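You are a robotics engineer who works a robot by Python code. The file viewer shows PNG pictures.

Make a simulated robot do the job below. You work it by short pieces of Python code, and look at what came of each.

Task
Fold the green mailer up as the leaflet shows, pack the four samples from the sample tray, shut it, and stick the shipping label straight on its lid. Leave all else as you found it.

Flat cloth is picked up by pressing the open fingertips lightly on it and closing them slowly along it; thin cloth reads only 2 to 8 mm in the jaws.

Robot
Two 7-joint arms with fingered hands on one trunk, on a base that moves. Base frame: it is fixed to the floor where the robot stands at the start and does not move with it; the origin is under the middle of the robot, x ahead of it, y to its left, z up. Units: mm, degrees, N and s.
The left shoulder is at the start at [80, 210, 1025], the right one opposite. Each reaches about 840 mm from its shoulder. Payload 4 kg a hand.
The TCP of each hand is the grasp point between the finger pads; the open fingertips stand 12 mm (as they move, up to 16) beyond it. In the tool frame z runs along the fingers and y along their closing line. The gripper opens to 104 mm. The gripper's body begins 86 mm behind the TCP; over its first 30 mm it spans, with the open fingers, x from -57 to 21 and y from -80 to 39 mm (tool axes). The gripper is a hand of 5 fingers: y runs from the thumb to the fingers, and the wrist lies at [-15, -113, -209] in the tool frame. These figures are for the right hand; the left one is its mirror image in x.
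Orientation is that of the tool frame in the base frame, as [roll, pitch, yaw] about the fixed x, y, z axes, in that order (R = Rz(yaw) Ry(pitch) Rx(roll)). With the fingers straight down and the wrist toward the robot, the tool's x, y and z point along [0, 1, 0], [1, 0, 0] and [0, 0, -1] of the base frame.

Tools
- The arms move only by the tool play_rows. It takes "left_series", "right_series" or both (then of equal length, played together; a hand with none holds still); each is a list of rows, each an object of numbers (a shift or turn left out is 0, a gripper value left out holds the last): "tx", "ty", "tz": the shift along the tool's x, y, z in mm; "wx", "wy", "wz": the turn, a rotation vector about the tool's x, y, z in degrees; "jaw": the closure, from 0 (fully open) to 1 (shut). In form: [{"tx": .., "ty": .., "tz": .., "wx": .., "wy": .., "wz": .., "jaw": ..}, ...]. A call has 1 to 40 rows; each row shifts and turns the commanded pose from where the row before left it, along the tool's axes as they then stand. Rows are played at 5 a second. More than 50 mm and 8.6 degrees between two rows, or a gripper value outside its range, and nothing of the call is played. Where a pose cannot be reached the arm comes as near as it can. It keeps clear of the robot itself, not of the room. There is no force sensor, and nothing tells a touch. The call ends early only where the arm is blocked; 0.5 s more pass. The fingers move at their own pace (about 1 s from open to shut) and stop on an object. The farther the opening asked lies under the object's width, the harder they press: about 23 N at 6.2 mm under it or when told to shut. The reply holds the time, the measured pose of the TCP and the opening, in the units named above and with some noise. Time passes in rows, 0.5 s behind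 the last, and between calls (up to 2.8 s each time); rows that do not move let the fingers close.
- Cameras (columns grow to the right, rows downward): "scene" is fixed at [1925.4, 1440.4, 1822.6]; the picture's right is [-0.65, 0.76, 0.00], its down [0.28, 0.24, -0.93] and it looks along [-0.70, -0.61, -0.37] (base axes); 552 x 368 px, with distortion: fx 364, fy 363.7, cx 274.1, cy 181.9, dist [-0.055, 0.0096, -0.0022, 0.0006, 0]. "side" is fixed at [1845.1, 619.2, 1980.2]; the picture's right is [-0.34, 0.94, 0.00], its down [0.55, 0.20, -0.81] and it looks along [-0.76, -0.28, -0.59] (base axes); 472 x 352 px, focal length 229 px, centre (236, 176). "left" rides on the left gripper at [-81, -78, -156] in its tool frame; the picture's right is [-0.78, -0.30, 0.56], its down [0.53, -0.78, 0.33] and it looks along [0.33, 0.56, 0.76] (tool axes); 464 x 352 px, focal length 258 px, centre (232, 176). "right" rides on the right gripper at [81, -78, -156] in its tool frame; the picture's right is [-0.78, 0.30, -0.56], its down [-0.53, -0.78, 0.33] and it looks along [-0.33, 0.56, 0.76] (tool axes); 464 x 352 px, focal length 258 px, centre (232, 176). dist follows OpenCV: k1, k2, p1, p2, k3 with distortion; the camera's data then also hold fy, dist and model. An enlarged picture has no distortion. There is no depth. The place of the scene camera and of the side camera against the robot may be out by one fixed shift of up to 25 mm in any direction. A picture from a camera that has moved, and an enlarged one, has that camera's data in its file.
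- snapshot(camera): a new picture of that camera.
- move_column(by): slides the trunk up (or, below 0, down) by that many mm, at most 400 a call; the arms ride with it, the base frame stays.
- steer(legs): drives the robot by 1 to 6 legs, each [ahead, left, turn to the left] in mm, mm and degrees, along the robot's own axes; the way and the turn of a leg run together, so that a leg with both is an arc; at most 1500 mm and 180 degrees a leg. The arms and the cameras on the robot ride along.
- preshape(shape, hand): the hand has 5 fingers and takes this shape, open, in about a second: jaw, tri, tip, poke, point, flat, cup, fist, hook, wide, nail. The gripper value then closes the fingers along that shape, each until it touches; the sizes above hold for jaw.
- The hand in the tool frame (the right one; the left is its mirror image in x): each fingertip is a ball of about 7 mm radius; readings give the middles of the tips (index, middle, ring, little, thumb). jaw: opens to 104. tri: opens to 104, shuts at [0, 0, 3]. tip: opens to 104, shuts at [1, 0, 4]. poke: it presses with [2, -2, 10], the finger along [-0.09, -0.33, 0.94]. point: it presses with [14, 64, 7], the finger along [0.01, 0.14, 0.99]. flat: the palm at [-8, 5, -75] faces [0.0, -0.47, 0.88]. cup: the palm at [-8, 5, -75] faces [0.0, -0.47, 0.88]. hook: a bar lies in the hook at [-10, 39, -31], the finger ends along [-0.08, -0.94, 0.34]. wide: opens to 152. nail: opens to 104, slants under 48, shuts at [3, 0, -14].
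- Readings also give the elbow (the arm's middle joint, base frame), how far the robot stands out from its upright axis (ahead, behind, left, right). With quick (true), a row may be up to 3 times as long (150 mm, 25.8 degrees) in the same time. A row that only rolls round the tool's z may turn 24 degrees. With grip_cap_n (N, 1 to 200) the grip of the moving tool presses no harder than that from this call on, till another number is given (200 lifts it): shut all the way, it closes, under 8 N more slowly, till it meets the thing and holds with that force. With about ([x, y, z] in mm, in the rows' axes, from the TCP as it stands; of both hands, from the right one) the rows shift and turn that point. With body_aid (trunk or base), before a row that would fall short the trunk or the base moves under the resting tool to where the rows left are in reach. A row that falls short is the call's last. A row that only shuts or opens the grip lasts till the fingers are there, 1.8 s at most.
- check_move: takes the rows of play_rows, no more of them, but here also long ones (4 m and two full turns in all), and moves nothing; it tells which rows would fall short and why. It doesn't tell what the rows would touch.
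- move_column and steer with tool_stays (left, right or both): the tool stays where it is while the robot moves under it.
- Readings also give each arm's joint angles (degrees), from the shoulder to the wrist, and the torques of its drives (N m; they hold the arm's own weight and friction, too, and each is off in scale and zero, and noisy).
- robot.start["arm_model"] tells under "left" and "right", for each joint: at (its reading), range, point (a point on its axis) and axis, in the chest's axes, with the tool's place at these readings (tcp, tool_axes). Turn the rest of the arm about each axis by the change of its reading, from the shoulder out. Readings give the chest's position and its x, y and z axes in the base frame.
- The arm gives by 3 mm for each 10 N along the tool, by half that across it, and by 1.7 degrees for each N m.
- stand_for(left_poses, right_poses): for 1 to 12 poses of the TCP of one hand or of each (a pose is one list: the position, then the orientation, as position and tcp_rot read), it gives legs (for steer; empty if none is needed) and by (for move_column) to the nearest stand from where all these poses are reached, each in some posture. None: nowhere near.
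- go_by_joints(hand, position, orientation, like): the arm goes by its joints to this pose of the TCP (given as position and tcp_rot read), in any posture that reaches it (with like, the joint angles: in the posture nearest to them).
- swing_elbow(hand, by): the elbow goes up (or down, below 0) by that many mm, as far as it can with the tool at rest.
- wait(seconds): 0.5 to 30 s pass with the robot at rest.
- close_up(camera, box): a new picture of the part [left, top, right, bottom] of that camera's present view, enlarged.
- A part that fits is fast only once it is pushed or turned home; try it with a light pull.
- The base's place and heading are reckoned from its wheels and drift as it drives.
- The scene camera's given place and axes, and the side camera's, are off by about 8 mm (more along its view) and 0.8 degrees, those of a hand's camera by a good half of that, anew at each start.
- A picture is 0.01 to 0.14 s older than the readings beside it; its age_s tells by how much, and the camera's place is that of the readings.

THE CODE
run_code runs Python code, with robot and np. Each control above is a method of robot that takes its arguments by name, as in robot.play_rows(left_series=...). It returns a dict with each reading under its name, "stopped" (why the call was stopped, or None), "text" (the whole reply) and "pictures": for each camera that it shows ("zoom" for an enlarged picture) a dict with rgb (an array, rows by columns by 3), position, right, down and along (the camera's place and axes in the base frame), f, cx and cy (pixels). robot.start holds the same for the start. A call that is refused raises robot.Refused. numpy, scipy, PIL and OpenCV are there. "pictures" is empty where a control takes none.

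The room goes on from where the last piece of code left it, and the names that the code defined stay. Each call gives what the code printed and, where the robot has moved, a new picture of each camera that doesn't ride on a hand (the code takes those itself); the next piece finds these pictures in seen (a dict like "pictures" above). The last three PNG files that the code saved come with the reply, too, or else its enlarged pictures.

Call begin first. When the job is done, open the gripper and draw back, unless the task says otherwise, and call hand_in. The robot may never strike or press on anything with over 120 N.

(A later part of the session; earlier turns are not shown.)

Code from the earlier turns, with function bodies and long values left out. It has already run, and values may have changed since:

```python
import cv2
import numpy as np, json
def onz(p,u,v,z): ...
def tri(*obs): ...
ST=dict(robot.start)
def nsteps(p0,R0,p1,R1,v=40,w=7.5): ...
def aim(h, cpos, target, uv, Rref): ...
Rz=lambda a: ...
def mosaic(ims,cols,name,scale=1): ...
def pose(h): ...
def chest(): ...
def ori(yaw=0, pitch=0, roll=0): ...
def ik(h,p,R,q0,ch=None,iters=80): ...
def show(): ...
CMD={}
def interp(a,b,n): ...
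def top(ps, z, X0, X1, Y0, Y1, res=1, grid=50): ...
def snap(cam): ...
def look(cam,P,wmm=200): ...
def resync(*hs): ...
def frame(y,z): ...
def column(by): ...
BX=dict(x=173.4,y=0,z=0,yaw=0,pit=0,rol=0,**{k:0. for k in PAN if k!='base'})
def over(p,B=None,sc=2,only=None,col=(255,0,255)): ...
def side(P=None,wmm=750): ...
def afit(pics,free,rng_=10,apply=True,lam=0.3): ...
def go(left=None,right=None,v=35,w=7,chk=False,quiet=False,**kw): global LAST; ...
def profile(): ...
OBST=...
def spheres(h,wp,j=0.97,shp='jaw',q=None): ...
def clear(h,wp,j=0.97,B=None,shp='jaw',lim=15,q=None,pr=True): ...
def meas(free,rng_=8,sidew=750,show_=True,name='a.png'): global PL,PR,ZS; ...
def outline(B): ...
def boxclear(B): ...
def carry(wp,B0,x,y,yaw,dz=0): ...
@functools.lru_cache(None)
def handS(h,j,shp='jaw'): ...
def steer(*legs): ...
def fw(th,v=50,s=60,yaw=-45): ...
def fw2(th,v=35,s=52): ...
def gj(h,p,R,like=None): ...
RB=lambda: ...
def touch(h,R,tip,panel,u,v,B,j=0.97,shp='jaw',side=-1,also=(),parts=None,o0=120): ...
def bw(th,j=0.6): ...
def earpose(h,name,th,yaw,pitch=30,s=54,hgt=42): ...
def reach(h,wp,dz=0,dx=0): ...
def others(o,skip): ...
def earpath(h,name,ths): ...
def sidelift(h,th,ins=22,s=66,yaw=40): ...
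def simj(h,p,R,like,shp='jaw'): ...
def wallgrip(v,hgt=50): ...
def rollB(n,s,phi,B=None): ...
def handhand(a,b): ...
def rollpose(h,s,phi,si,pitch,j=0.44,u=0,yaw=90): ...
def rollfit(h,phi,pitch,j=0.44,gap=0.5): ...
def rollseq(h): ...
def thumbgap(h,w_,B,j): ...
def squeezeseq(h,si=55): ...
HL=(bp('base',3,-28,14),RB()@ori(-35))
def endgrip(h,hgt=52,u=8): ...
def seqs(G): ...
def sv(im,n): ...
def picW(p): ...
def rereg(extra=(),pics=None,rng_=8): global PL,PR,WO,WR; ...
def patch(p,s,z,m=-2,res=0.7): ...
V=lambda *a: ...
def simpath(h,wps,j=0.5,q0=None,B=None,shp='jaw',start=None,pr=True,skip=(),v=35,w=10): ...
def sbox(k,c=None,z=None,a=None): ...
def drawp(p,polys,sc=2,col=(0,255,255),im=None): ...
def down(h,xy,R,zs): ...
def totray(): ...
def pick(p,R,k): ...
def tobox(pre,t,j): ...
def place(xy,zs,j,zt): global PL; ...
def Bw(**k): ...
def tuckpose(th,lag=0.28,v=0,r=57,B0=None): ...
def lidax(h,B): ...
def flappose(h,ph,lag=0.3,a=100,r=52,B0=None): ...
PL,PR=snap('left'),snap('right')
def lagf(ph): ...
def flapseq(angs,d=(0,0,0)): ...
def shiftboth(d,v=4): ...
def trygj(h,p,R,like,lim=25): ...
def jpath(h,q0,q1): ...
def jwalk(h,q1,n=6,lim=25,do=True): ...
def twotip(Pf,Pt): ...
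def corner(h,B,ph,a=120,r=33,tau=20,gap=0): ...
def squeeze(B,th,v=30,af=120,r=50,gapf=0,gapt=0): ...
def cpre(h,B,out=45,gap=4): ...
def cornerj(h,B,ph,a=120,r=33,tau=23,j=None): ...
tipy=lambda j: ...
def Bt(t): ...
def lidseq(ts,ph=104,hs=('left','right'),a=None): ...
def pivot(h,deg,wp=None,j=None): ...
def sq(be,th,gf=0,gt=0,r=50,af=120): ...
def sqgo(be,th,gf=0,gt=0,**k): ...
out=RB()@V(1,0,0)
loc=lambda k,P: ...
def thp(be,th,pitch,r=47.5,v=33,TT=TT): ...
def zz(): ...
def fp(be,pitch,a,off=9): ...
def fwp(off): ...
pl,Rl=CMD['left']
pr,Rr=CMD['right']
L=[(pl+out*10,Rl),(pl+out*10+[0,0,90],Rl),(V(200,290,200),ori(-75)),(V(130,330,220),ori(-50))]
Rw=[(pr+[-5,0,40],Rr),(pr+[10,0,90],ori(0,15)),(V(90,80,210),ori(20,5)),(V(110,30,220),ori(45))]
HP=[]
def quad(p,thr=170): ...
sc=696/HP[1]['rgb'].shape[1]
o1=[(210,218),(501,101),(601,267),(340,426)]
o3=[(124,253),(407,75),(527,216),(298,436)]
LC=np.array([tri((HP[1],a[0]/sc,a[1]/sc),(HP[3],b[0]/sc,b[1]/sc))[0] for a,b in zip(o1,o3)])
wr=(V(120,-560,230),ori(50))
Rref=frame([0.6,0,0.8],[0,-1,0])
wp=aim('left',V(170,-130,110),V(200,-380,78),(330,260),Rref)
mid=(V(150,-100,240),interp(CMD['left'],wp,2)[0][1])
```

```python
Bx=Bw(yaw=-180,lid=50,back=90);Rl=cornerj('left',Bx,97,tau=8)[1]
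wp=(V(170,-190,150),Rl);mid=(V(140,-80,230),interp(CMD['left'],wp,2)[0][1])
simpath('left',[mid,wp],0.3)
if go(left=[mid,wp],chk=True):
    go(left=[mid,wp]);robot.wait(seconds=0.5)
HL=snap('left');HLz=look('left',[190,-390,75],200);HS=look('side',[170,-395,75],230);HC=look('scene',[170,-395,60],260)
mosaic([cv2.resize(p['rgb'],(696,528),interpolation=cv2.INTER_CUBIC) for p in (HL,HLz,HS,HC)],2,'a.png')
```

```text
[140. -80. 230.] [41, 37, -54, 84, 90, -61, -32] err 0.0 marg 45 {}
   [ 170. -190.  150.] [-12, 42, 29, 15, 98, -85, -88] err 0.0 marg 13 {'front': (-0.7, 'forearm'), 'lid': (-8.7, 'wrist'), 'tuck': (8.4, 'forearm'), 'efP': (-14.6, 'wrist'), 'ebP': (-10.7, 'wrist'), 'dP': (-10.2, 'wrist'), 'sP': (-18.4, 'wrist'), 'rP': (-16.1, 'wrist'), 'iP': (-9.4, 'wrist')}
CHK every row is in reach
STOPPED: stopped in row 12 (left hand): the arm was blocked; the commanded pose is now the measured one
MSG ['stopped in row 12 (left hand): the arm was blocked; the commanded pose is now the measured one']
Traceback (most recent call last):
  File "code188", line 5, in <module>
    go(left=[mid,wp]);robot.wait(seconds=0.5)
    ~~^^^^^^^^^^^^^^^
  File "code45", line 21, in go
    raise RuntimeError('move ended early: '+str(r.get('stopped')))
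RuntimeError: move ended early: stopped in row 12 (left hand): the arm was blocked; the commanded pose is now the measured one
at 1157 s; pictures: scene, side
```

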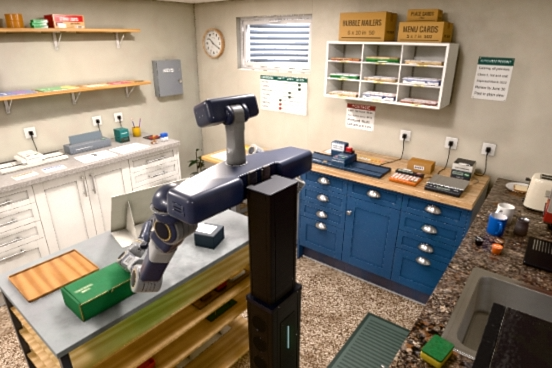

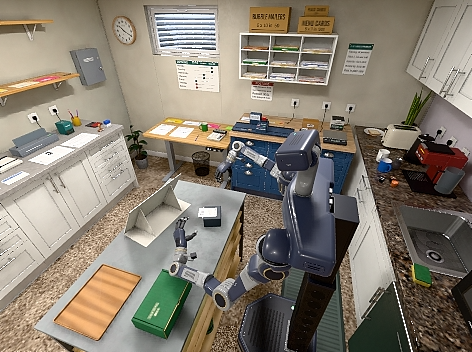

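```python
print(LAST['text'][:1500]);show();print(ST['left_joint torques'])
clear('left',pose('left'),0.3,q=np.array(ST['left_joint angles']),lim=20)
Zb=look('side',[BX['x'],BX['y']-40,80],420)
p,R=CMD['left'];wp=[(p+[-10,0,40],R),(p+[-25,30,100],R)]
assert go(left=wp,chk=True);go(left=wp,v=15)
Za=look('side',[BX['x'],BX['y']-40,80],420)
mosaic([cv2.resize(p['rgb'],(696,528),interpolation=cv2.INTER_CUBIC) for p in (Zb,Za)],2,'a.png')
```

```text
time_s: 1157.1
left_position: [1140.5, 120.9, 1023.5]
left_tcp_rot: [103.5, 37.7, -81.7]
left_grip_width: 73.6
left_shape: jaw
left_fingertips: [[-6.0, 43.1, 4.8], [11.1, 42.8, 4.4], [26.8, 43.8, -0.3], [42.2, 45.3, -13.7], [0.5, -44.2, 3.2]]
left_joint angles: [8.6, 36.1, -35.3, 37.7, 141.5, -68.5, -81.9]
left_joint torques: [-1.97, 13.01, 2.31, 6.98, 1.11, -0.68, -0.06]
left_elbow: [1410.8, 471.2, 1055.7]
right_position: [749.5, 141.2, 1066.9]
right_tcp_rot: [-180.0, -0.1, 54.7]
right_grip_width: 53.8
right_shape: jaw
right_fingertips: [[6.0, 34.0, 4.2], [-11.2, 34.5, 3.4], [-27.5, 35.4, -0.2], [-44.3, 37.7, -13.9], [0.2, -34.8, 3.0]]
right_joint angles: [68.3, 68.9, -59.4, 61.2, 90.2, -88.0, -63.8]
right_joint torques: [0.37, 17.45, 5.02, 2.85, 0.51, 0.51, 0.07]
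right_elbow: [686.6, 491.7, 1192.5]
left joints allow a turn about the tool's z of: [10.0, -50.0]
trunk travel left (down, up): [-684.0, 156.0]
robot x, y, heading: [1149.2, 693.5, -85.3]
stands out: [642.0, 270.0, 319.0, 591.0]
chest position: [1155.2, 680.0, 1309.7]
chest axes: [[0.0763, -0.997, -0.0092], [0.9971, 0.0764, -0.006], [0.0067, -0.0087, 0.9999]]
stopped in row 12 (left hand): the arm was blocked; the commanded pose is now the measured one
left [ 171.9 -175.7  188.5] y [0.61, -0.2, 0.77] z [-0.08, -0.98, -0.18] w 73.6 J [8.6, 36.1, -35.3, 37.7, 141.5, -68.5, -81.9] elb [-154.   123.5  220.7]
right [ 118.3 -563.6  231.9] y [0.65, 0.76, -0.0] z [-0.0, 0.0, -1.0] w 53.8 J [68.3, 68.9, -59.4, 61.2, 90.2, -88.0, -63.8] elb [-236.3 -596.3  357.5]
base [1149.2, 693.5, -85.3] chestW [-383.9 -113.3  474.7] t 1157.1
[-1.97, 13.01, 2.31, 6.98, 1.11, -0.68, -0.06]
    left [ 171.9 -175.7  188.5] {'lid': (8.6, 'wrist'), 'efP': (17.7, 'wrist'), 'dP': (9.4, 'wrist'), 'sP': (4.8, 'wrist'), 'rP': (3.7, 'wrist'), 'iP': (6.6, 'wrist')}
CHK every row is in reach
left at [ 146.8 -145.8  287.5] dev [-0.1 -0.  -1. ] ang 0.2 w 73.6 J [24, 30, -41, 68, 130, -59, -60]
at 1160 s; pictures: scene, side, a.png
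```

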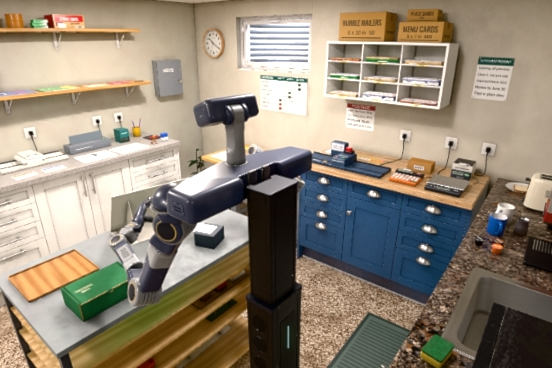

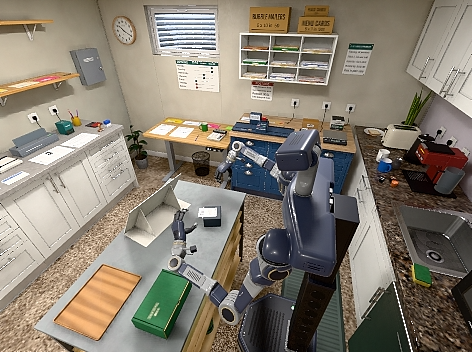

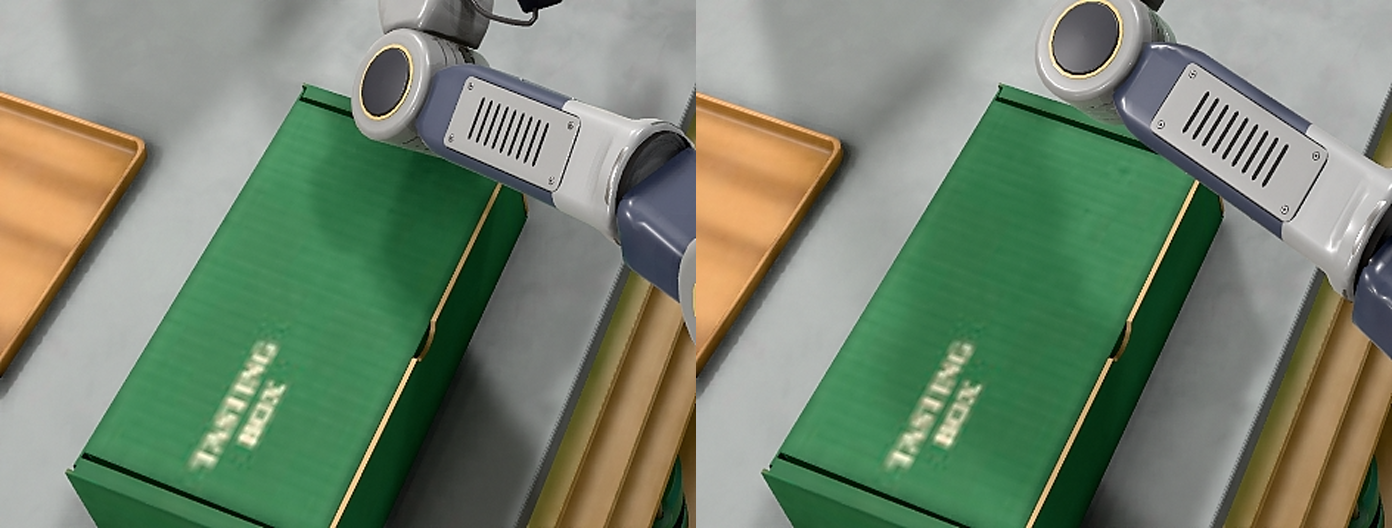

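```python
def minclear(h,wps,j=0.5,shp='jaw',skip=(),B=None):
    cur=CMD[h];q=np.array(ST[h+'_joint angles'],float);worst=(999,)
    for wp in wps:
        wp=(cur[0] if wp[0] is None else np.array(wp[0],float),wp[1])
        for s in interp(cur,wp,nsteps(*cur,*wp,25,8)):
            q,e,m,pts=ik(h,s[0],s[1],q,None,40)
            for k,d in clear(h,s,j,B,shp,q=q,pr=False).items():
                if k not in skip and d[0]<worst[0]:worst=(d[0],k,d[1],np.round(s[0]))
        cur=wp
    return worst
def sgo(h,wps,j=0.5,lim=20,skip=(),shp='jaw',**kw):
    wps=[wps] if isinstance(wps,tuple) else wps
    w_=minclear(h,wps,j,shp,skip);print('clearance',w_)
    assert w_[0]>=lim,'too close'
    assert go(**{h:wps},chk=True),'out of reach'
    go(**{h:wps},**kw)
sgo('left',[(V(120,-80,280),interp(CMD['left'],(V(100,-60,230),ori(0)),2)[0][1]),(V(150,-60,230),ori(10,5))],0.3)
robot.wait(seconds=0.5)
PL=snap('left');Z1=look('left',[140,60,60],260)
sgo('left',[(V(170,60,200),ori(-20,0))],0.3)
robot.wait(seconds=0.5);P2=snap('left');Z2=look('left',[140,65,80],230)
mosaic([over(PL,sc=1.5)]+[cv2.resize(np.clip(p['rgb']*1.3,0,255).astype(np.uint8),(696,528),interpolation=cv2.INTER_CUBIC) for p in (Z1,P2,Z2)],2,'a.png')
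```

```text
clearance (124.5, 'front', 'forearm', array([ 142., -135.,  287.]))
CHK every row is in reach
left at [150.  -61.5 229.8] dev [-0.  -1.5 -0.2] ang 0.5 w 73.6 J [16, 55, -65, 98, 13, -100, 63]
clearance (99.6, 'rP', 'middle', array([170.,  60., 200.]))
CHK every row is in reach
left at [168.6  60.5 198.9] dev [-1.4  0.5 -1.1] ang 0.2 w 73.6 J [45, 52, -64, 95, 42, -77, 12]
at 1166 s; pictures: scene, side, a.png
```

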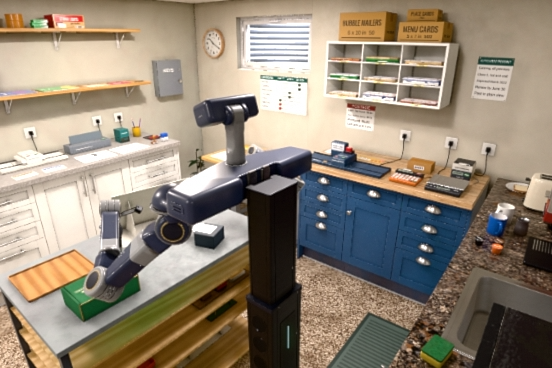

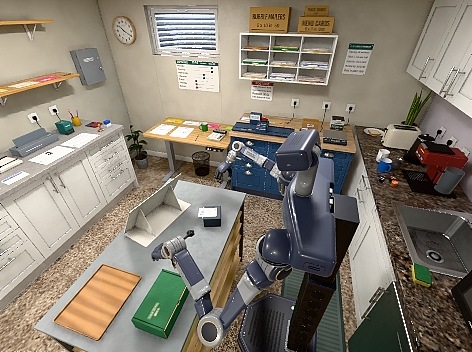

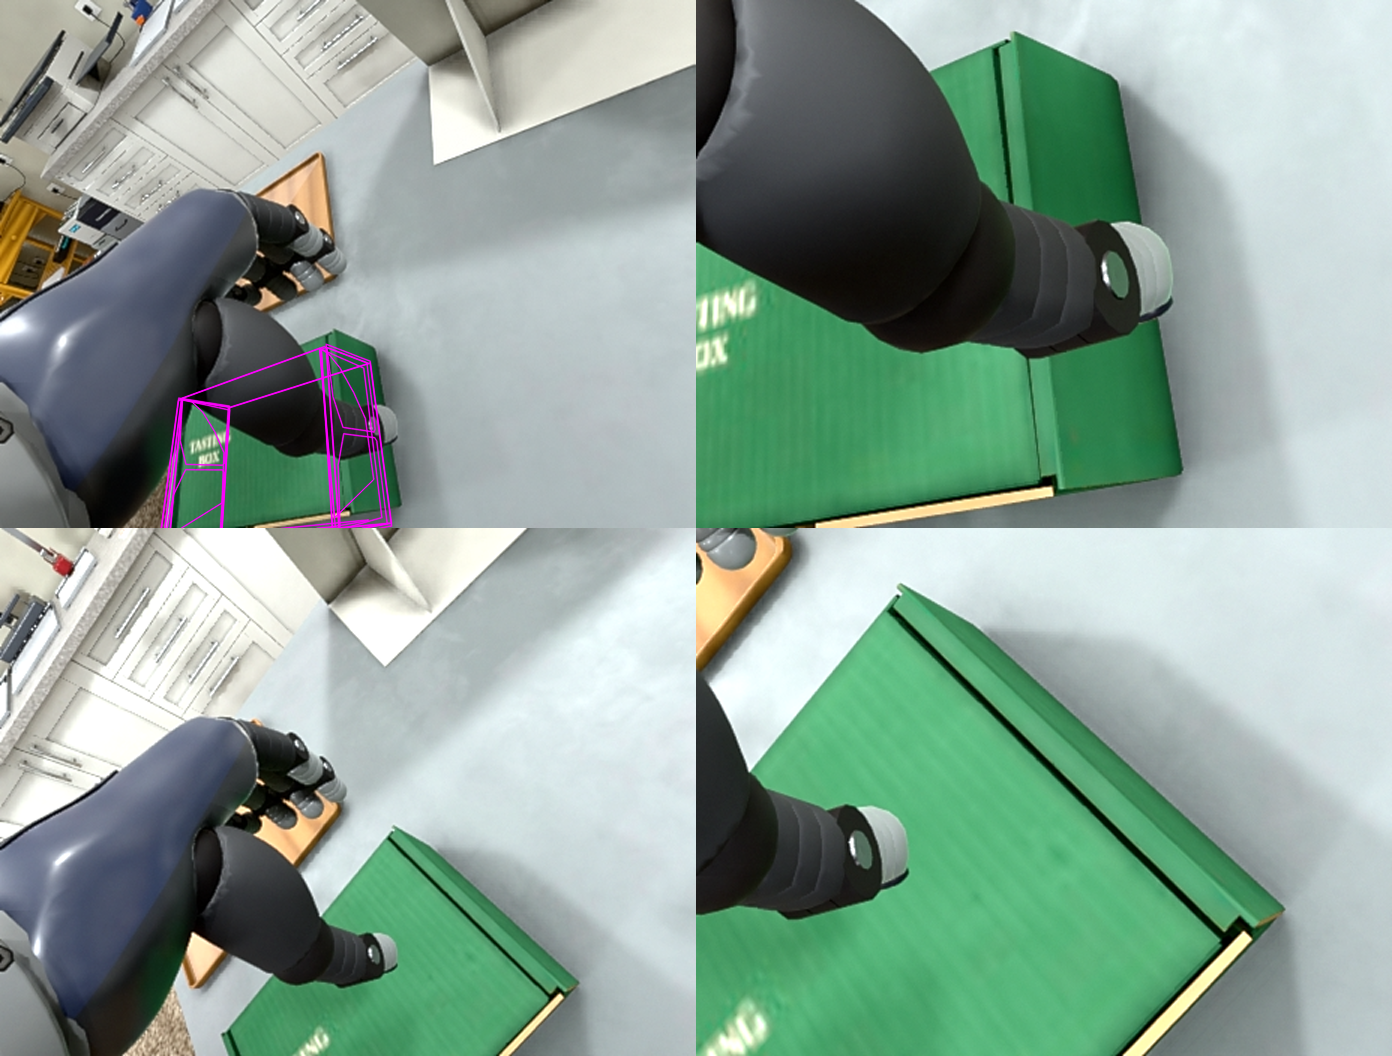

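```python
sgo('left',[(V(120,130,260),ori(-30,0)),(V(130,300,240),ori(-50))],0.3)
robot.wait(seconds=0.5)
ZS=side();afit([ZS],['x','y','yaw'],4)
rereg(pics=[],rng_=8);resync();show()
sv(np.hstack([over(ZS,sc=1.5),over(snap('left'),sc=1.5)]),'a.png')
HS=look('side',[170,-395,75],230);HC=look('scene',[170,-395,60],260)
mosaic([cv2.resize(p['rgb'],(696,528),interpolation=cv2.INTER_CUBIC) for p in (HS,HC)],2,'b.png')
```

```text
clearance (111.7, 'rP', 'middle', array([160.,  74., 212.]))
CHK every row is in reach
left at [129.  299.7 239.2] dev [-1.  -0.3 -0.8] ang 0.2 w 73.6 J [65, 65, -52, 68, 82, -92, -57]
{'x': 150.1, 'y': 164.8, 'yaw': -179.6} cost 2997
{'x': 151.4, 'y': 172.1, 'yaw': -179.1} cost 3056
shift [1.3 7.3 0. ] rot 0.5450000000000159
resync left [ 0.2  0.1 -0.3] 0.05
resync right [-0.1  0.3  0.2] 0.0
left [129.2 292.6 238.9] y [0.64, -0.77, 0.0] z [0.0, -0.0, -1.0] w 73.6 J [65.3, 64.7, -51.5, 68.1, 81.8, -91.8, -57.2] elb [-215.9  332.4  337.5]
right [ 110.3 -569.   231.4] y [0.65, 0.76, -0.0] z [-0.0, 0.0, -1.0] w 53.8 J [68.1, 68.9, -59.4, 60.7, 90.2, -88.0, -64.2] elb [-244.9 -599.9  357.5]
base [1149.2, 693.6, -85.3] chestW [-387.6 -113.8  475.4] t 1170.3
at 1170 s; pictures: scene, side, a.png, b.png
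```

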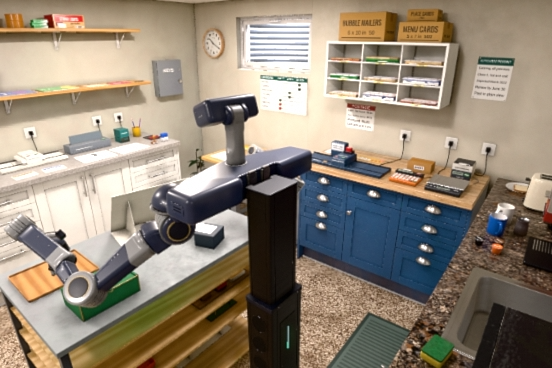

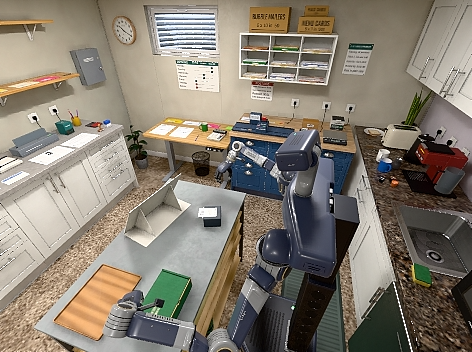

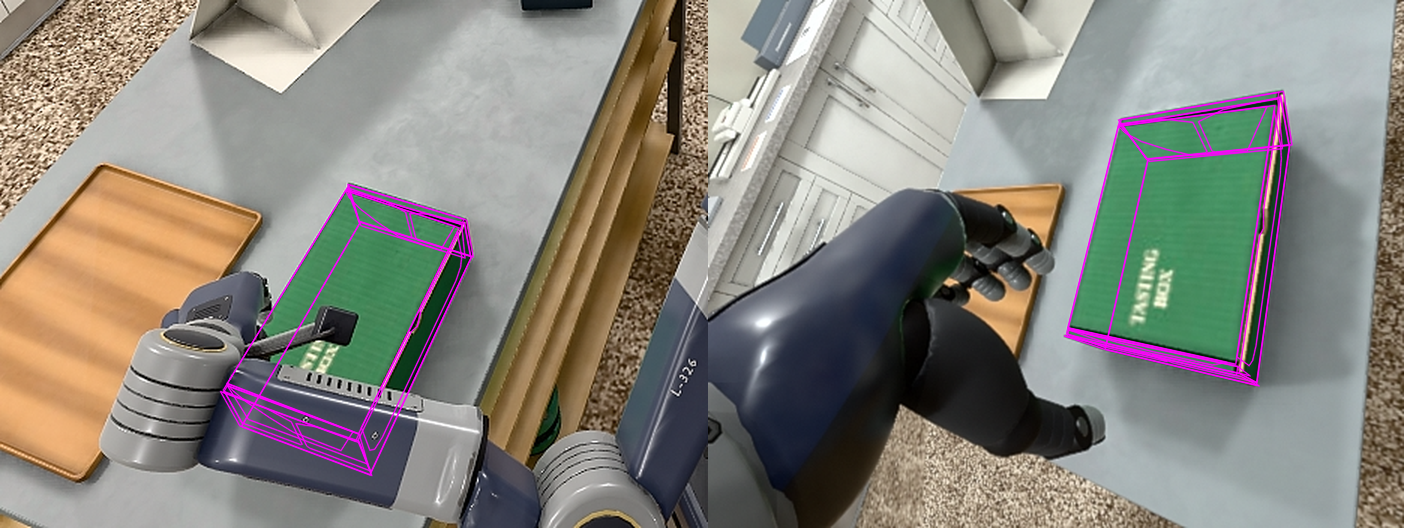

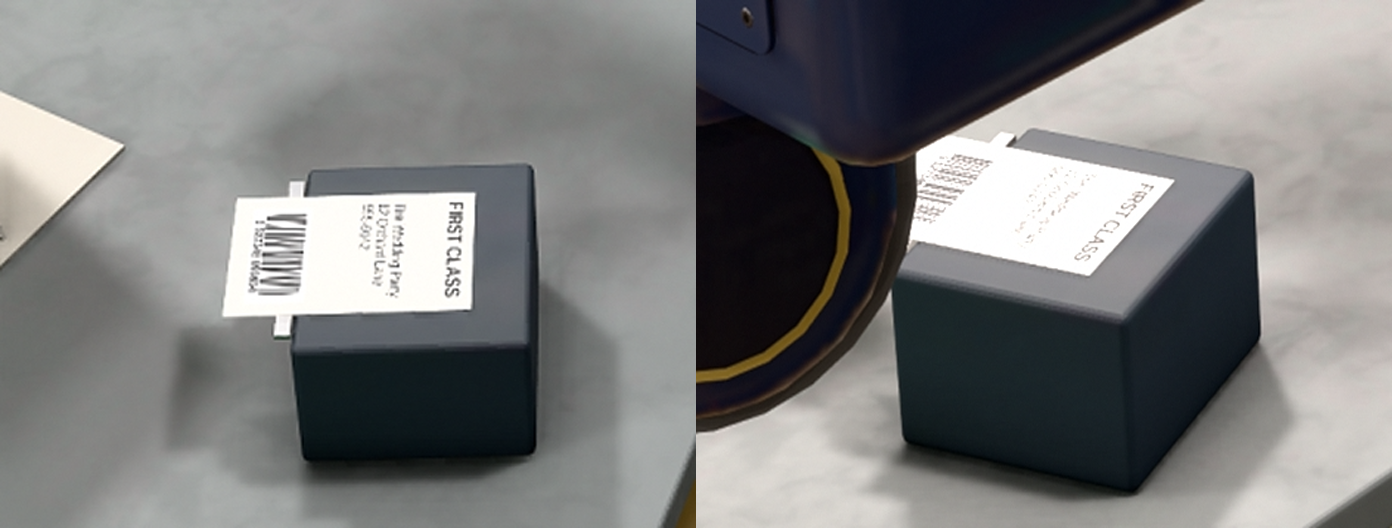

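```python
sgo('left',[(V(60,250,260),ori(-45))],0.3)
steer([50,-40,0]);show();print(np.round(chest()[1],3))
OBST['disp']=([135,-407,40],20,[58,58,42])
HP=[]
for p,R in [(V(200,-440,200),ori(45)),(V(180,-330,190),ori(100)),(V(190,-370,190),ori(150,-10)),(V(230,-480,170),ori(0,-10))]:
    try:
        sgo('right',(p,R),0.48);robot.wait(seconds=0.5);HP.append(look('right',[165,-400,80],200))
    except AssertionError as e:print(e)
mosaic([cv2.resize(p['rgb'],(696,528),interpolation=cv2.INTER_CUBIC) for p in HP],2,'a.png')
```

```text
clearance (145.3, 'rM', 'middle', array([112., 282., 244.]))
CHK every row is in reach
left at [ 61.  249.  260.9] dev [ 1.  -1.   0.9] ang 0.5 w 73.6 J [76, 58, -53, 93, 80, -96, -40]
left [113.1 204.4 260.3] y [0.71, -0.71, -0.01] z [-0.01, 0.01, -1.0] w 73.6 J [75.5, 58.0, -52.8, 92.8, 79.7, -95.5, -39.8] elb [-216.8  289.4  305.4]
right [ 162.9 -613.   229.2] y [0.65, 0.76, -0.0] z [-0.0, 0.0, -1.0] w 53.8 J [68.0, 68.9, -59.4, 60.7, 90.2, -87.9, -64.1] elb [-193.7 -639.8  357.2]
base [1108.7, 639.4, -85.8] chestW [-336.1 -157.6  475.9] t 1173.3
[[ 1.  0.  0.]
 [-0.  1.  0.]
 [-0. -0.  1.]]
clearance (104.0, 'disp', 'thumb', array([ 200., -440.,  200.]))
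CHK every row is in reach
right at [ 196.6 -436.1  202.7] dev [-3.4  3.9  2.7] ang 0.2 w 53.8 J [59, 61, -67, 82, 77, -74, -34]
clearance (93.7, 'disp', 'thumb', array([ 180., -330.,  190.]))
CHK every row is in reach
right at [ 178.8 -329.1  192.3] dev [-1.2  0.9  2.3] ang 0.3 w 53.8 J [37, 66, -66, 65, 95, -91, -78]
clearance (87.9, 'disp', 'index', array([ 190., -370.,  190.]))
CHK every row is in reach
right at [ 189.3 -367.2  192.1] dev [-0.7  2.8  2.1] ang 0.4 w 53.8 J [26, 76, -73, 50, 90, -109, -126]
clearance (80.0, 'disp', 'index', array([ 211., -428.,  179.]))
CHK every row is in reach
right at [ 229.3 -475.6  170.9] dev [-0.7  4.4  0.9] ang 0.5 w 53.8 J [53, 64, -73, 78, 53, -73, 17]
at 1186 s; pictures: scene, side, a.png
```

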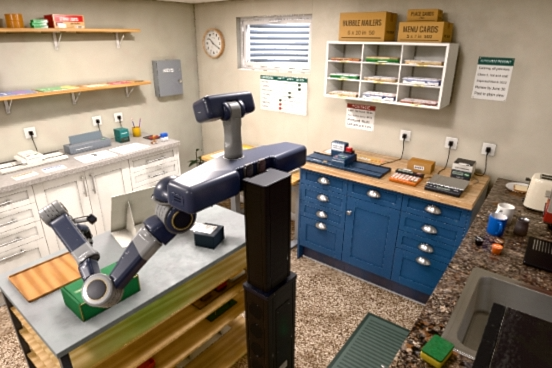

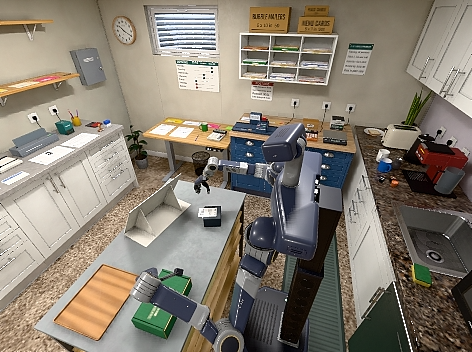

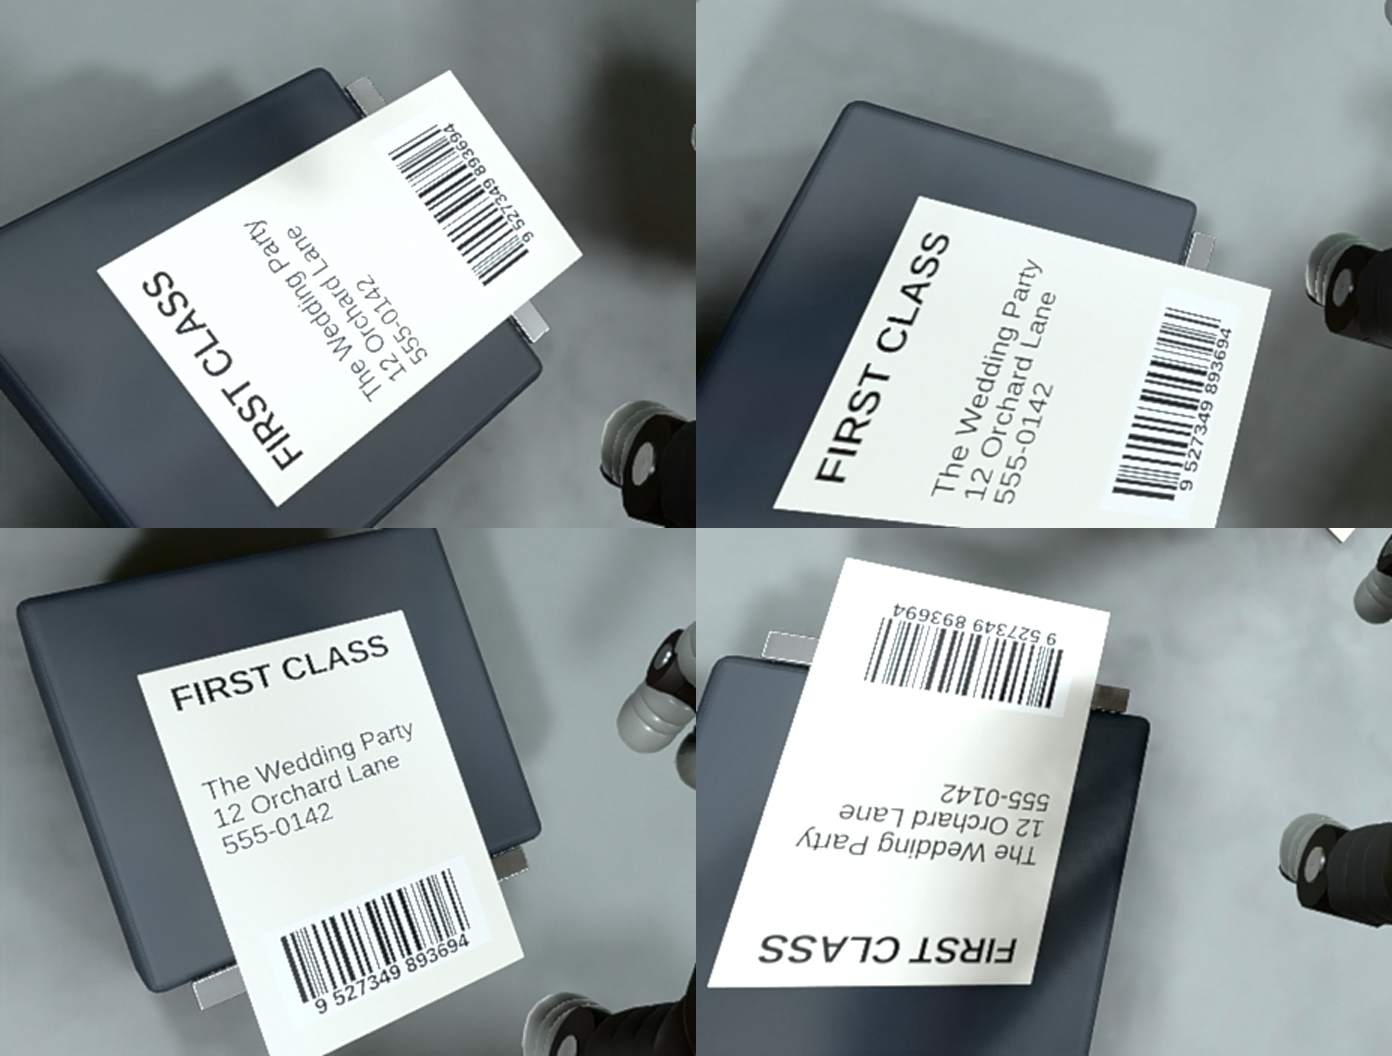

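```python
O={'A':[(0,97,271),(1,223,196),(2,402,82),(3,12,459)],'B':[(0,451,70),(1,575,290),(2,524,429),(3,151,30)],'C':[(0,582,255),(3,414,84)],'D':[(0,278,506),(1,77,508),(2,137,147),(3,335,456)],
'barB':[(0,369,78),(1,520,236),(2,528,337),(3,69,104)],'barC':[(0,550,332),(2,202,481),(3,434,162)]}
LP_={}
for k,o in O.items():
    LP_[k],e=tri(*[(HP[i],u/1.5,v/1.5) for i,u,v in o]);print(k,LP_[k],e)
for a,b in('AB','BC','CD','DA'):
    d=LP_[b]-LP_[a];print(a,b,np.linalg.norm(d).round(1),np.degrees(np.arctan2(d[1],d[0])).round(1))
zl=np.mean([LP_[k][2] for k in 'ABD']);print(zl)
sv(np.vstack([np.hstack([top(p,zl,70,260,-490,-310,res=0.35,grid=20) for p in HP[i:i+2]]) for i in(0,2)]),'a.png')
```

```text
A [ 107.  -384.1   77.8] [0.8, 0.8, 1.3, 1.6]
B [ 213.8 -345.8   77.8] [0.4, 0.7, 1.2, 1.7]
C [ 237.6 -417.1   79.4] [0.4, 0.4]
D [ 132.6 -455.1   78.2] [0.5, 0.9, 1.3, 1.7]
barB [ 186.3 -343.5   78.7] [1.5, 1.2, 1.2, 2.2]
barC [ 220.3 -436.6   75.3] [1.1, 1.6, 1.3]
A B 113.4 19.7
B C 75.1 -71.5
C D 111.7 -160.1
D A 75.5 109.8
77.95989767179651
at 1186 s; pictures: a.png
```

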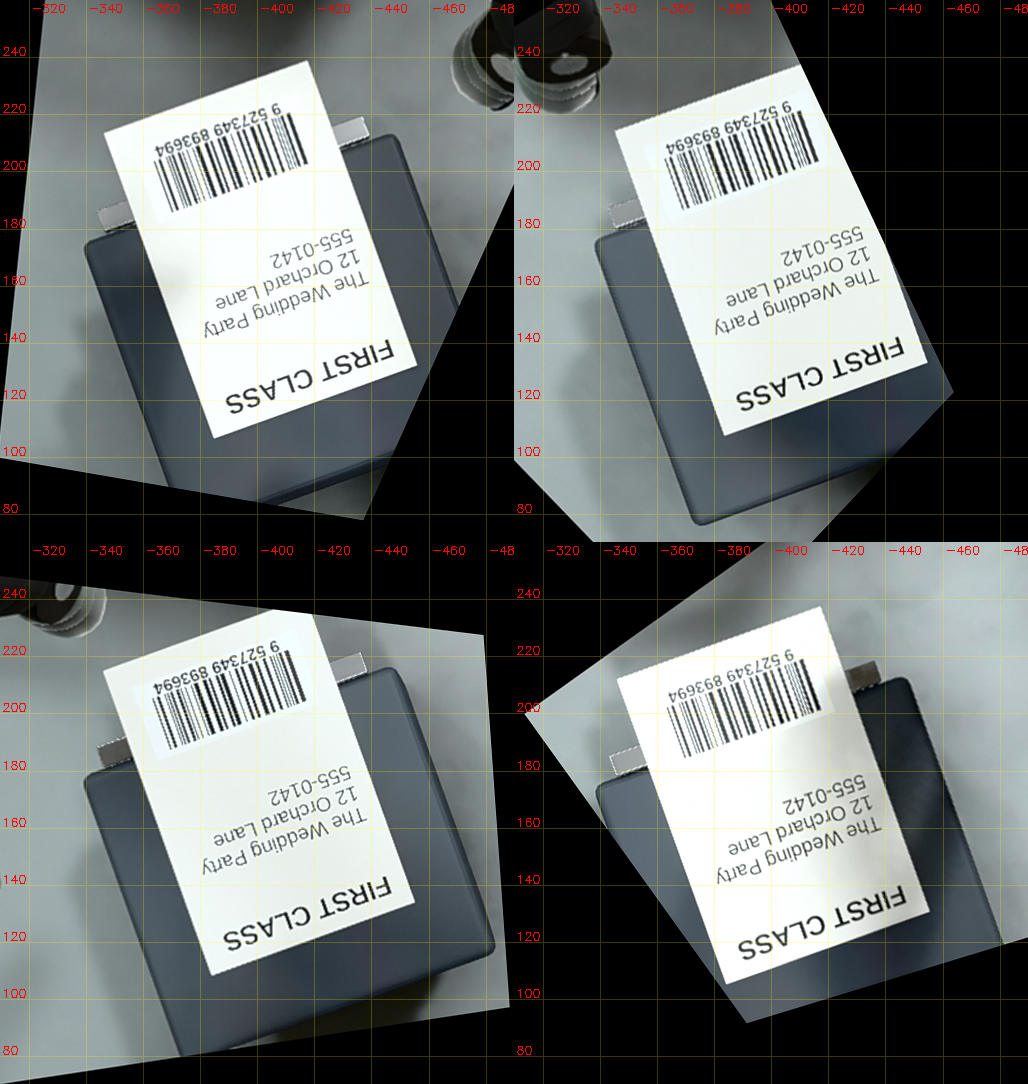

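```python
LA=19.7;LU=Rz(LA)[:,0];LE=V(225.7,-381.5,78)
OBST['disp']=([144.3,-410.7,38.5],LA,[54,57.5,38.5]);OBST['bar']=(LE-LU*28.5-[0,0,2.5],LA,[4,50,2])
def grasp(p,u0=-16,j=0.8):
    R=ori(LA,-p);return (LE+LU*u0-R@V(0,-1,7),R)
def withchest(ch,fn):
    global chest
    old=chest;chest=lambda:ch
    try:return fn()
    finally:chest=old
for hd in(0,30,50):
  for zc in(450,520):
    for yc in(-100,-200,-300):
        ch=(V(-320,yc,zc),Rz(hd));o=[]
        for p in(50,65):
            g=grasp(p);best=None
            for q0 in([30,70,-80,60,50,-90,30],[50,80,-90,70,70,-80,0],[10,50,-40,60,20,-100,40]):
                q,e,m,pts=ik('right',*g,q0,ch)
                if e<1 and(best is None or m>best[1]):best=(np.round(q).astype(int).tolist(),round(m))
            o.append(best)
        print(hd,zc,yc,o)
clear('right',grasp(60),0.8,lim=100)
```

```text
0 450 -100 [([22, 72, -83, 30, 72, -91, -11], 24), None]
0 450 -200 [([12, 72, -84, 31, 76, -91, 0], 24), None]
0 450 -300 [([-4, 72, -75, 21, 71, -92, 5], 19), None]
0 520 -100 [([13, 66, -68, 14, 59, -84, -18], 12), None]
0 520 -200 [([2, 63, -51, 15, 45, -86, -9], 13), None]
0 520 -300 [None, None]
30 450 -100 [([78, 75, -99, 63, 80, -88, -3], 27), ([64, 73, -100, 42, 81, -99, -9], 16)]
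30 450 -200 [([69, 75, -100, 68, 82, -88, 12], 27), ([55, 73, -101, 47, 87, -99, 4], 16)]
30 450 -300 [([55, 74, -98, 66, 83, -88, 23], 27), ([42, 72, -98, 44, 90, -99, 13], 16)]
30 520 -100 [([76, 63, -93, 54, 67, -86, -7], 29), ([58, 62, -87, 28, 66, -94, -15], 21)]
30 520 -200 [([66, 63, -95, 59, 70, -86, 7], 29), ([50, 63, -92, 34, 74, -95, -2], 20)]
30 520 -300 [([53, 62, -93, 58, 72, -86, 18], 29), ([36, 62, -88, 30, 77, -95, 6], 20)]
50 450 -100 [([45, 52, 60, 67, -56, -101, -70], 14), ([96, 77, -108, 50, 85, -95, -13], 11)]
50 450 -200 [([100, 83, -112, 76, 90, -80, 8], 7), ([89, 77, -110, 59, 90, -95, 3], 18)]
50 450 -300 [([89, 78, -107, 79, 86, -84, 22], 18), ([78, 75, -107, 60, 92, -96, 15], 19)]
50 520 -100 [([54, 40, 42, 58, -37, -97, -59], 18), ([92, 64, -95, 37, 68, -93, -18], 15)]
50 520 -200 [([54, 29, 15, 68, -16, -107, -39], 8), ([86, 65, -102, 48, 77, -93, -2], 21)]
50 520 -300 [([88, 66, -105, 71, 75, -82, 18], 19), ([75, 64, -101, 50, 80, -93, 10], 22)]
    right [ 216.8 -384.7   80.6] {'table': (49.7, 'middle'), 'disp': (9.6, 'thumb'), 'standb': (98.5, 'palm'), 'stand': (63.2, 'wrist'), 'bar': (6.9, 'thumb')}
at 1186 s; pictures: none, as the robot has not moved
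```

```python
sgo('right',(V(150,-430,250),ori(30,-10)),0.48)
c,C=chest();d=C.T@(V(-328,-200,0)-V(c[0],c[1],0));steer([d[0],d[1],0],[0,0,30]);column(-25);show();print(ST['stands out'])
HP=[]
for p,R in [(V(190,-440,190),ori(45)),(V(200,-440,180),ori(10,-25)),(V(200,-380,190),ori(120,-10))]:
    try:
        sgo('right',(p,R),0.48);robot.wait(seconds=0.5);HP.append(look('right',[165,-400,80],220))
    except AssertionError as e:print(e)
def lrect(E,a,L=113,W=75):
    R=Rz(a);return np.array([E+R@V(u,v,0) for u,v in((-L,W/2),(0,W/2),(0,-W/2),(-L,-W/2))])
sv(np.hstack([drawp(p,[lrect(LE,LA)],1) for p in HP]),'a.png')
```

```text
clearance (94.4, 'disp', 'index', array([ 214., -470.,  186.]))
CHK every row is in reach
right at [ 148.4 -426.7  252.5] dev [-1.6  3.3  2.5] ang 0.8 w 53.8 J [61, 69, -69, 97, 72, -84, -3]
left [-116.7  339.8  236.1] y [0.96, -0.27, -0.01] z [-0.01, 0.0, -1.0] w 73.6 J [77.2, 57.3, -52.6, 93.5, 80.3, -96.0, -40.9] elb [-452.   243.9  280.7]
right [ 225.1 -194.5  226.4] y [0.5, 0.85, -0.17] z [-0.08, -0.15, -0.99] w 53.8 J [61.1, 69.5, -69.5, 99.0, 71.3, -84.3, -1.1] elb [  52.  -523.7  339. ]
base [1068.1, 625.9, -56.5] chestW [-322.4 -197.8  451.5] t 1191.4
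[581.0, 269.0, 521.0, 538.0]
clearance (98.0, 'bar', 'index', array([ 190., -440.,  190.]))
CHK every row is in reach
right at [ 187.6 -436.7  189.8] dev [-2.4  3.3 -0.2] ang 0.3 w 53.8 J [109, 48, -64, 106, 73, -89, -34]
clearance (75.1, 'bar', 'index', array([ 200., -440.,  180.]))
CHK every row is in reach
right at [ 199.7 -437.   180.1] dev [-0.3  3.   0.1] ang 0.3 w 53.8 J [89, 57, -64, 99, 55, -104, 12]
clearance (76.4, 'bar', 'index', array([ 200., -436.,  181.]))
CHK every row is in reach
right at [ 200.  -377.   190.4] dev [0.  3.  0.4] ang 0.2 w 53.8 J [82, 71, -74, 86, 97, -102, -87]
at 1201 s; pictures: scene, side, a.png
```

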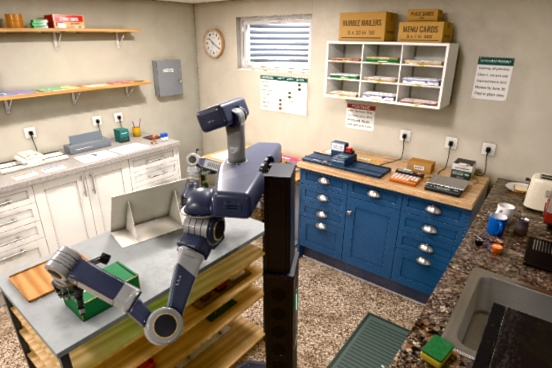

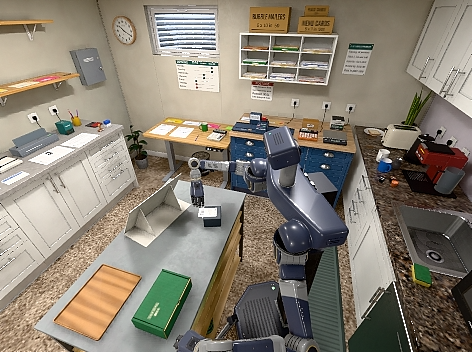

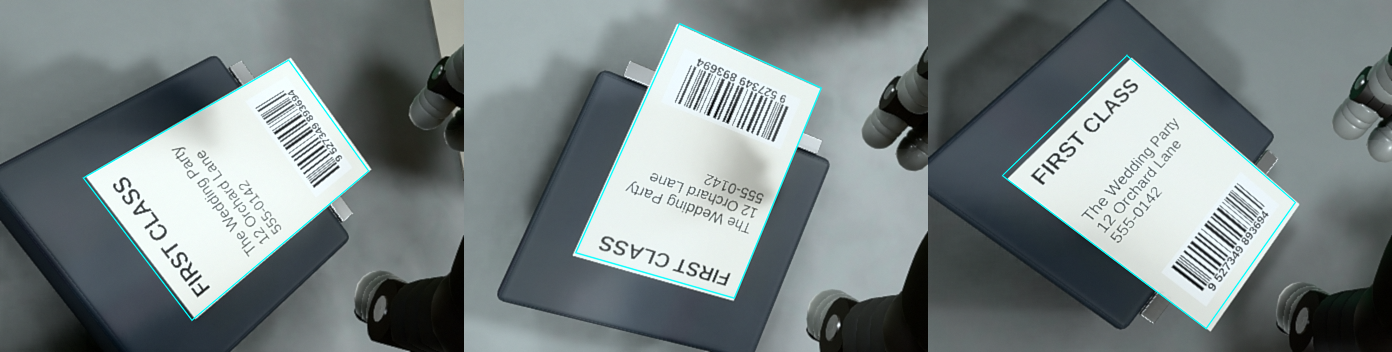

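```python
ZA=look('side',[470,-320,150],700);ZB=look('scene',[470,-320,150],700)
sv(np.hstack([cv2.resize(ZA['rgb'],(696,528),interpolation=cv2.INTER_CUBIC),cv2.resize(ZB['rgb'],(696,528),interpolation=cv2.INTER_CUBIC)]),'a.png');print(ZA['rgb'].shape,ZB['rgb'].shape)
```

```text
(352, 472, 3) (372, 552, 3)
at 1201 s; pictures: a.png
```

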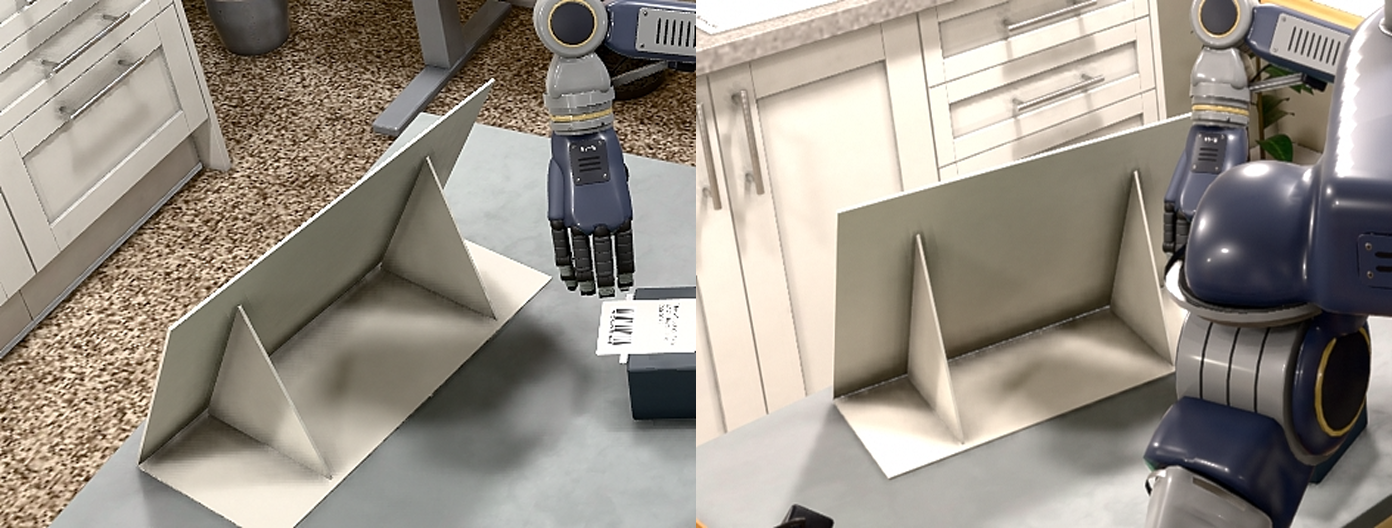

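```python
a_=lambda u,v:(ZA,u*472/696,v*352/528);b_=lambda u,v:(ZB,(u-696)*552/696,v*372/528)
print('topL',tri(a_(170,329),b_(837,213)),'botL',tri(a_(139,467),b_(834,400)),'rib1 top',tri(a_(241,307),b_(919,236)),'rib2 top',tri(a_(428,156),b_(1136,170)),'rib1 foot',tri(a_(330,478),b_(962,444)))
print('side only',onz(*a_(493,81),275),onz(*a_(170,329),275),onz(*a_(551,275),3))
PG=62
g=grasp(PG);pre=(g[0]+LU*32,g[1]);pre2=(pre[0]+[0,0,50]-LU*5,g[1]);m1=(V(215,-400,190),ori(40,-25))
print(minclear('right',[m1,pre2,pre],0.76));clear('right',pre,0.76,lim=100);clear('right',g,0.76,lim=100)
simpath('right',[m1,pre2,pre,g],0.76);go(right=[m1,pre2,pre,g],chk=True)
print('wrist',pre[0]+pre[1]@V(-15,-113,-209))
```

```text
topL (array([446.9, -71.7, 300.3]), [0.4, 0.4]) botL (array([ 582. , -103.4,   50. ]), [1.3, 1.3]) rib1 top (array([ 457.9, -160.4,  241.3]), [1.0, 1.0]) rib2 top (array([ 416.8, -413.2,  232.5]), [1.1, 1.1]) rib1 foot (array([ 403.2, -146.3,   45.1]), [2.1, 2.1])
side only [ 382.2 -498.6  275. ] [469.7 -91.  275. ] [ 350.7 -509.3    3. ]
(28.5, 'bar', 'thumb', array([ 247., -374.,   80.]))
    right [ 247.  -373.9   80.4] {'table': (46.8, 'middle'), 'disp': (35.9, 'thumb'), 'standb': (80.3, 'ring'), 'stand': (29.9, 'wrist'), 'bar': (28.5, 'thumb')}
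    right [ 216.9 -384.7   80.4] {'table': (46.8, 'middle'), 'disp': (11.3, 'thumb'), 'standb': (95.5, 'palm'), 'stand': (57.1, 'wrist'), 'bar': (9.0, 'thumb')}
   [ 215. -400.  190.] [87, 83, -87, 95, 84, -81, -4] err 0.0 marg 19 {}
   [ 242. -376.  130.] [51, 81, -100, 45, 92, -101, 4] err 0.0 marg 14 {}
   [ 247. -374.   80.] [47, 74, -95, 37, 84, -98, 0] err 0.0 marg 15 {}
   [ 217. -385.   80.] [55, 75, -100, 50, 87, -97, 6] err 0.0 marg 18 {'disp': (11.3, 'thumb'), 'bar': (9.0, 'thumb')}
CHK every row is in reach
wrist [ 375.9 -343.7  278.3]
at 1201 s; pictures: scene, side
```

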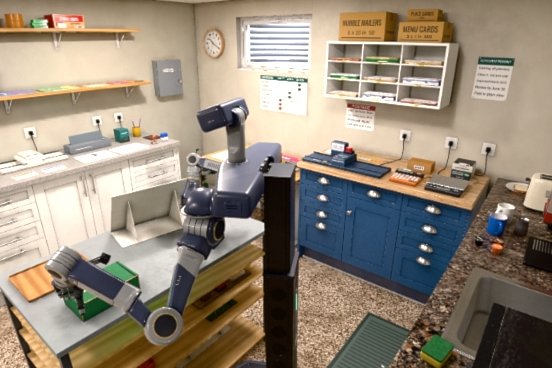

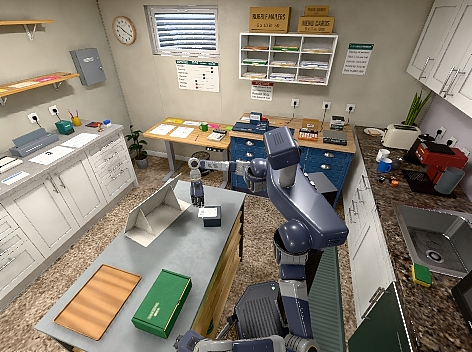

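```python
SPs=[]
for p,R in [(V(170,-430,300),ori(10,25)),(V(190,-250,330),ori(-5,20))]:
    try:
        sgo('right',(p,R),0.48,lim=60);robot.wait(seconds=0.5);SPs.append(snap('right'))
    except AssertionError as e:print(e)
def edge(z): return np.array([onz(*a_(170,329),z),onz(*a_(493,81),z)])
ims=[]
for p in SPs:
    im=None
    for z,col in((235,(255,0,0)),(255,(0,200,0)),(275,(0,0,255))):im=drawp(p,[edge(z)],1.5,col,im)
    ims.append(im)
mosaic(ims,2,'a.png')
```

```text
clearance (100.4, 'bar', 'index', array([ 198., -383.,  197.]))
CHK every row is in reach
right at [ 168.9 -426.3  299.9] dev [-1.1  3.7 -0.1] ang 0.2 w 53.8 J [93, 21, -23, 136, 51, -96, -14]
clearance (124.0, 'disp', 'upper', array([ 182., -318.,  319.]))
CHK every row is in reach
right at [ 190.9 -246.3  332.2] dev [0.9 3.7 2.2] ang 0.3 w 53.8 J [58, 72, -67, 135, 26, -118, 73]
at 1209 s; pictures: scene, side, a.png
```

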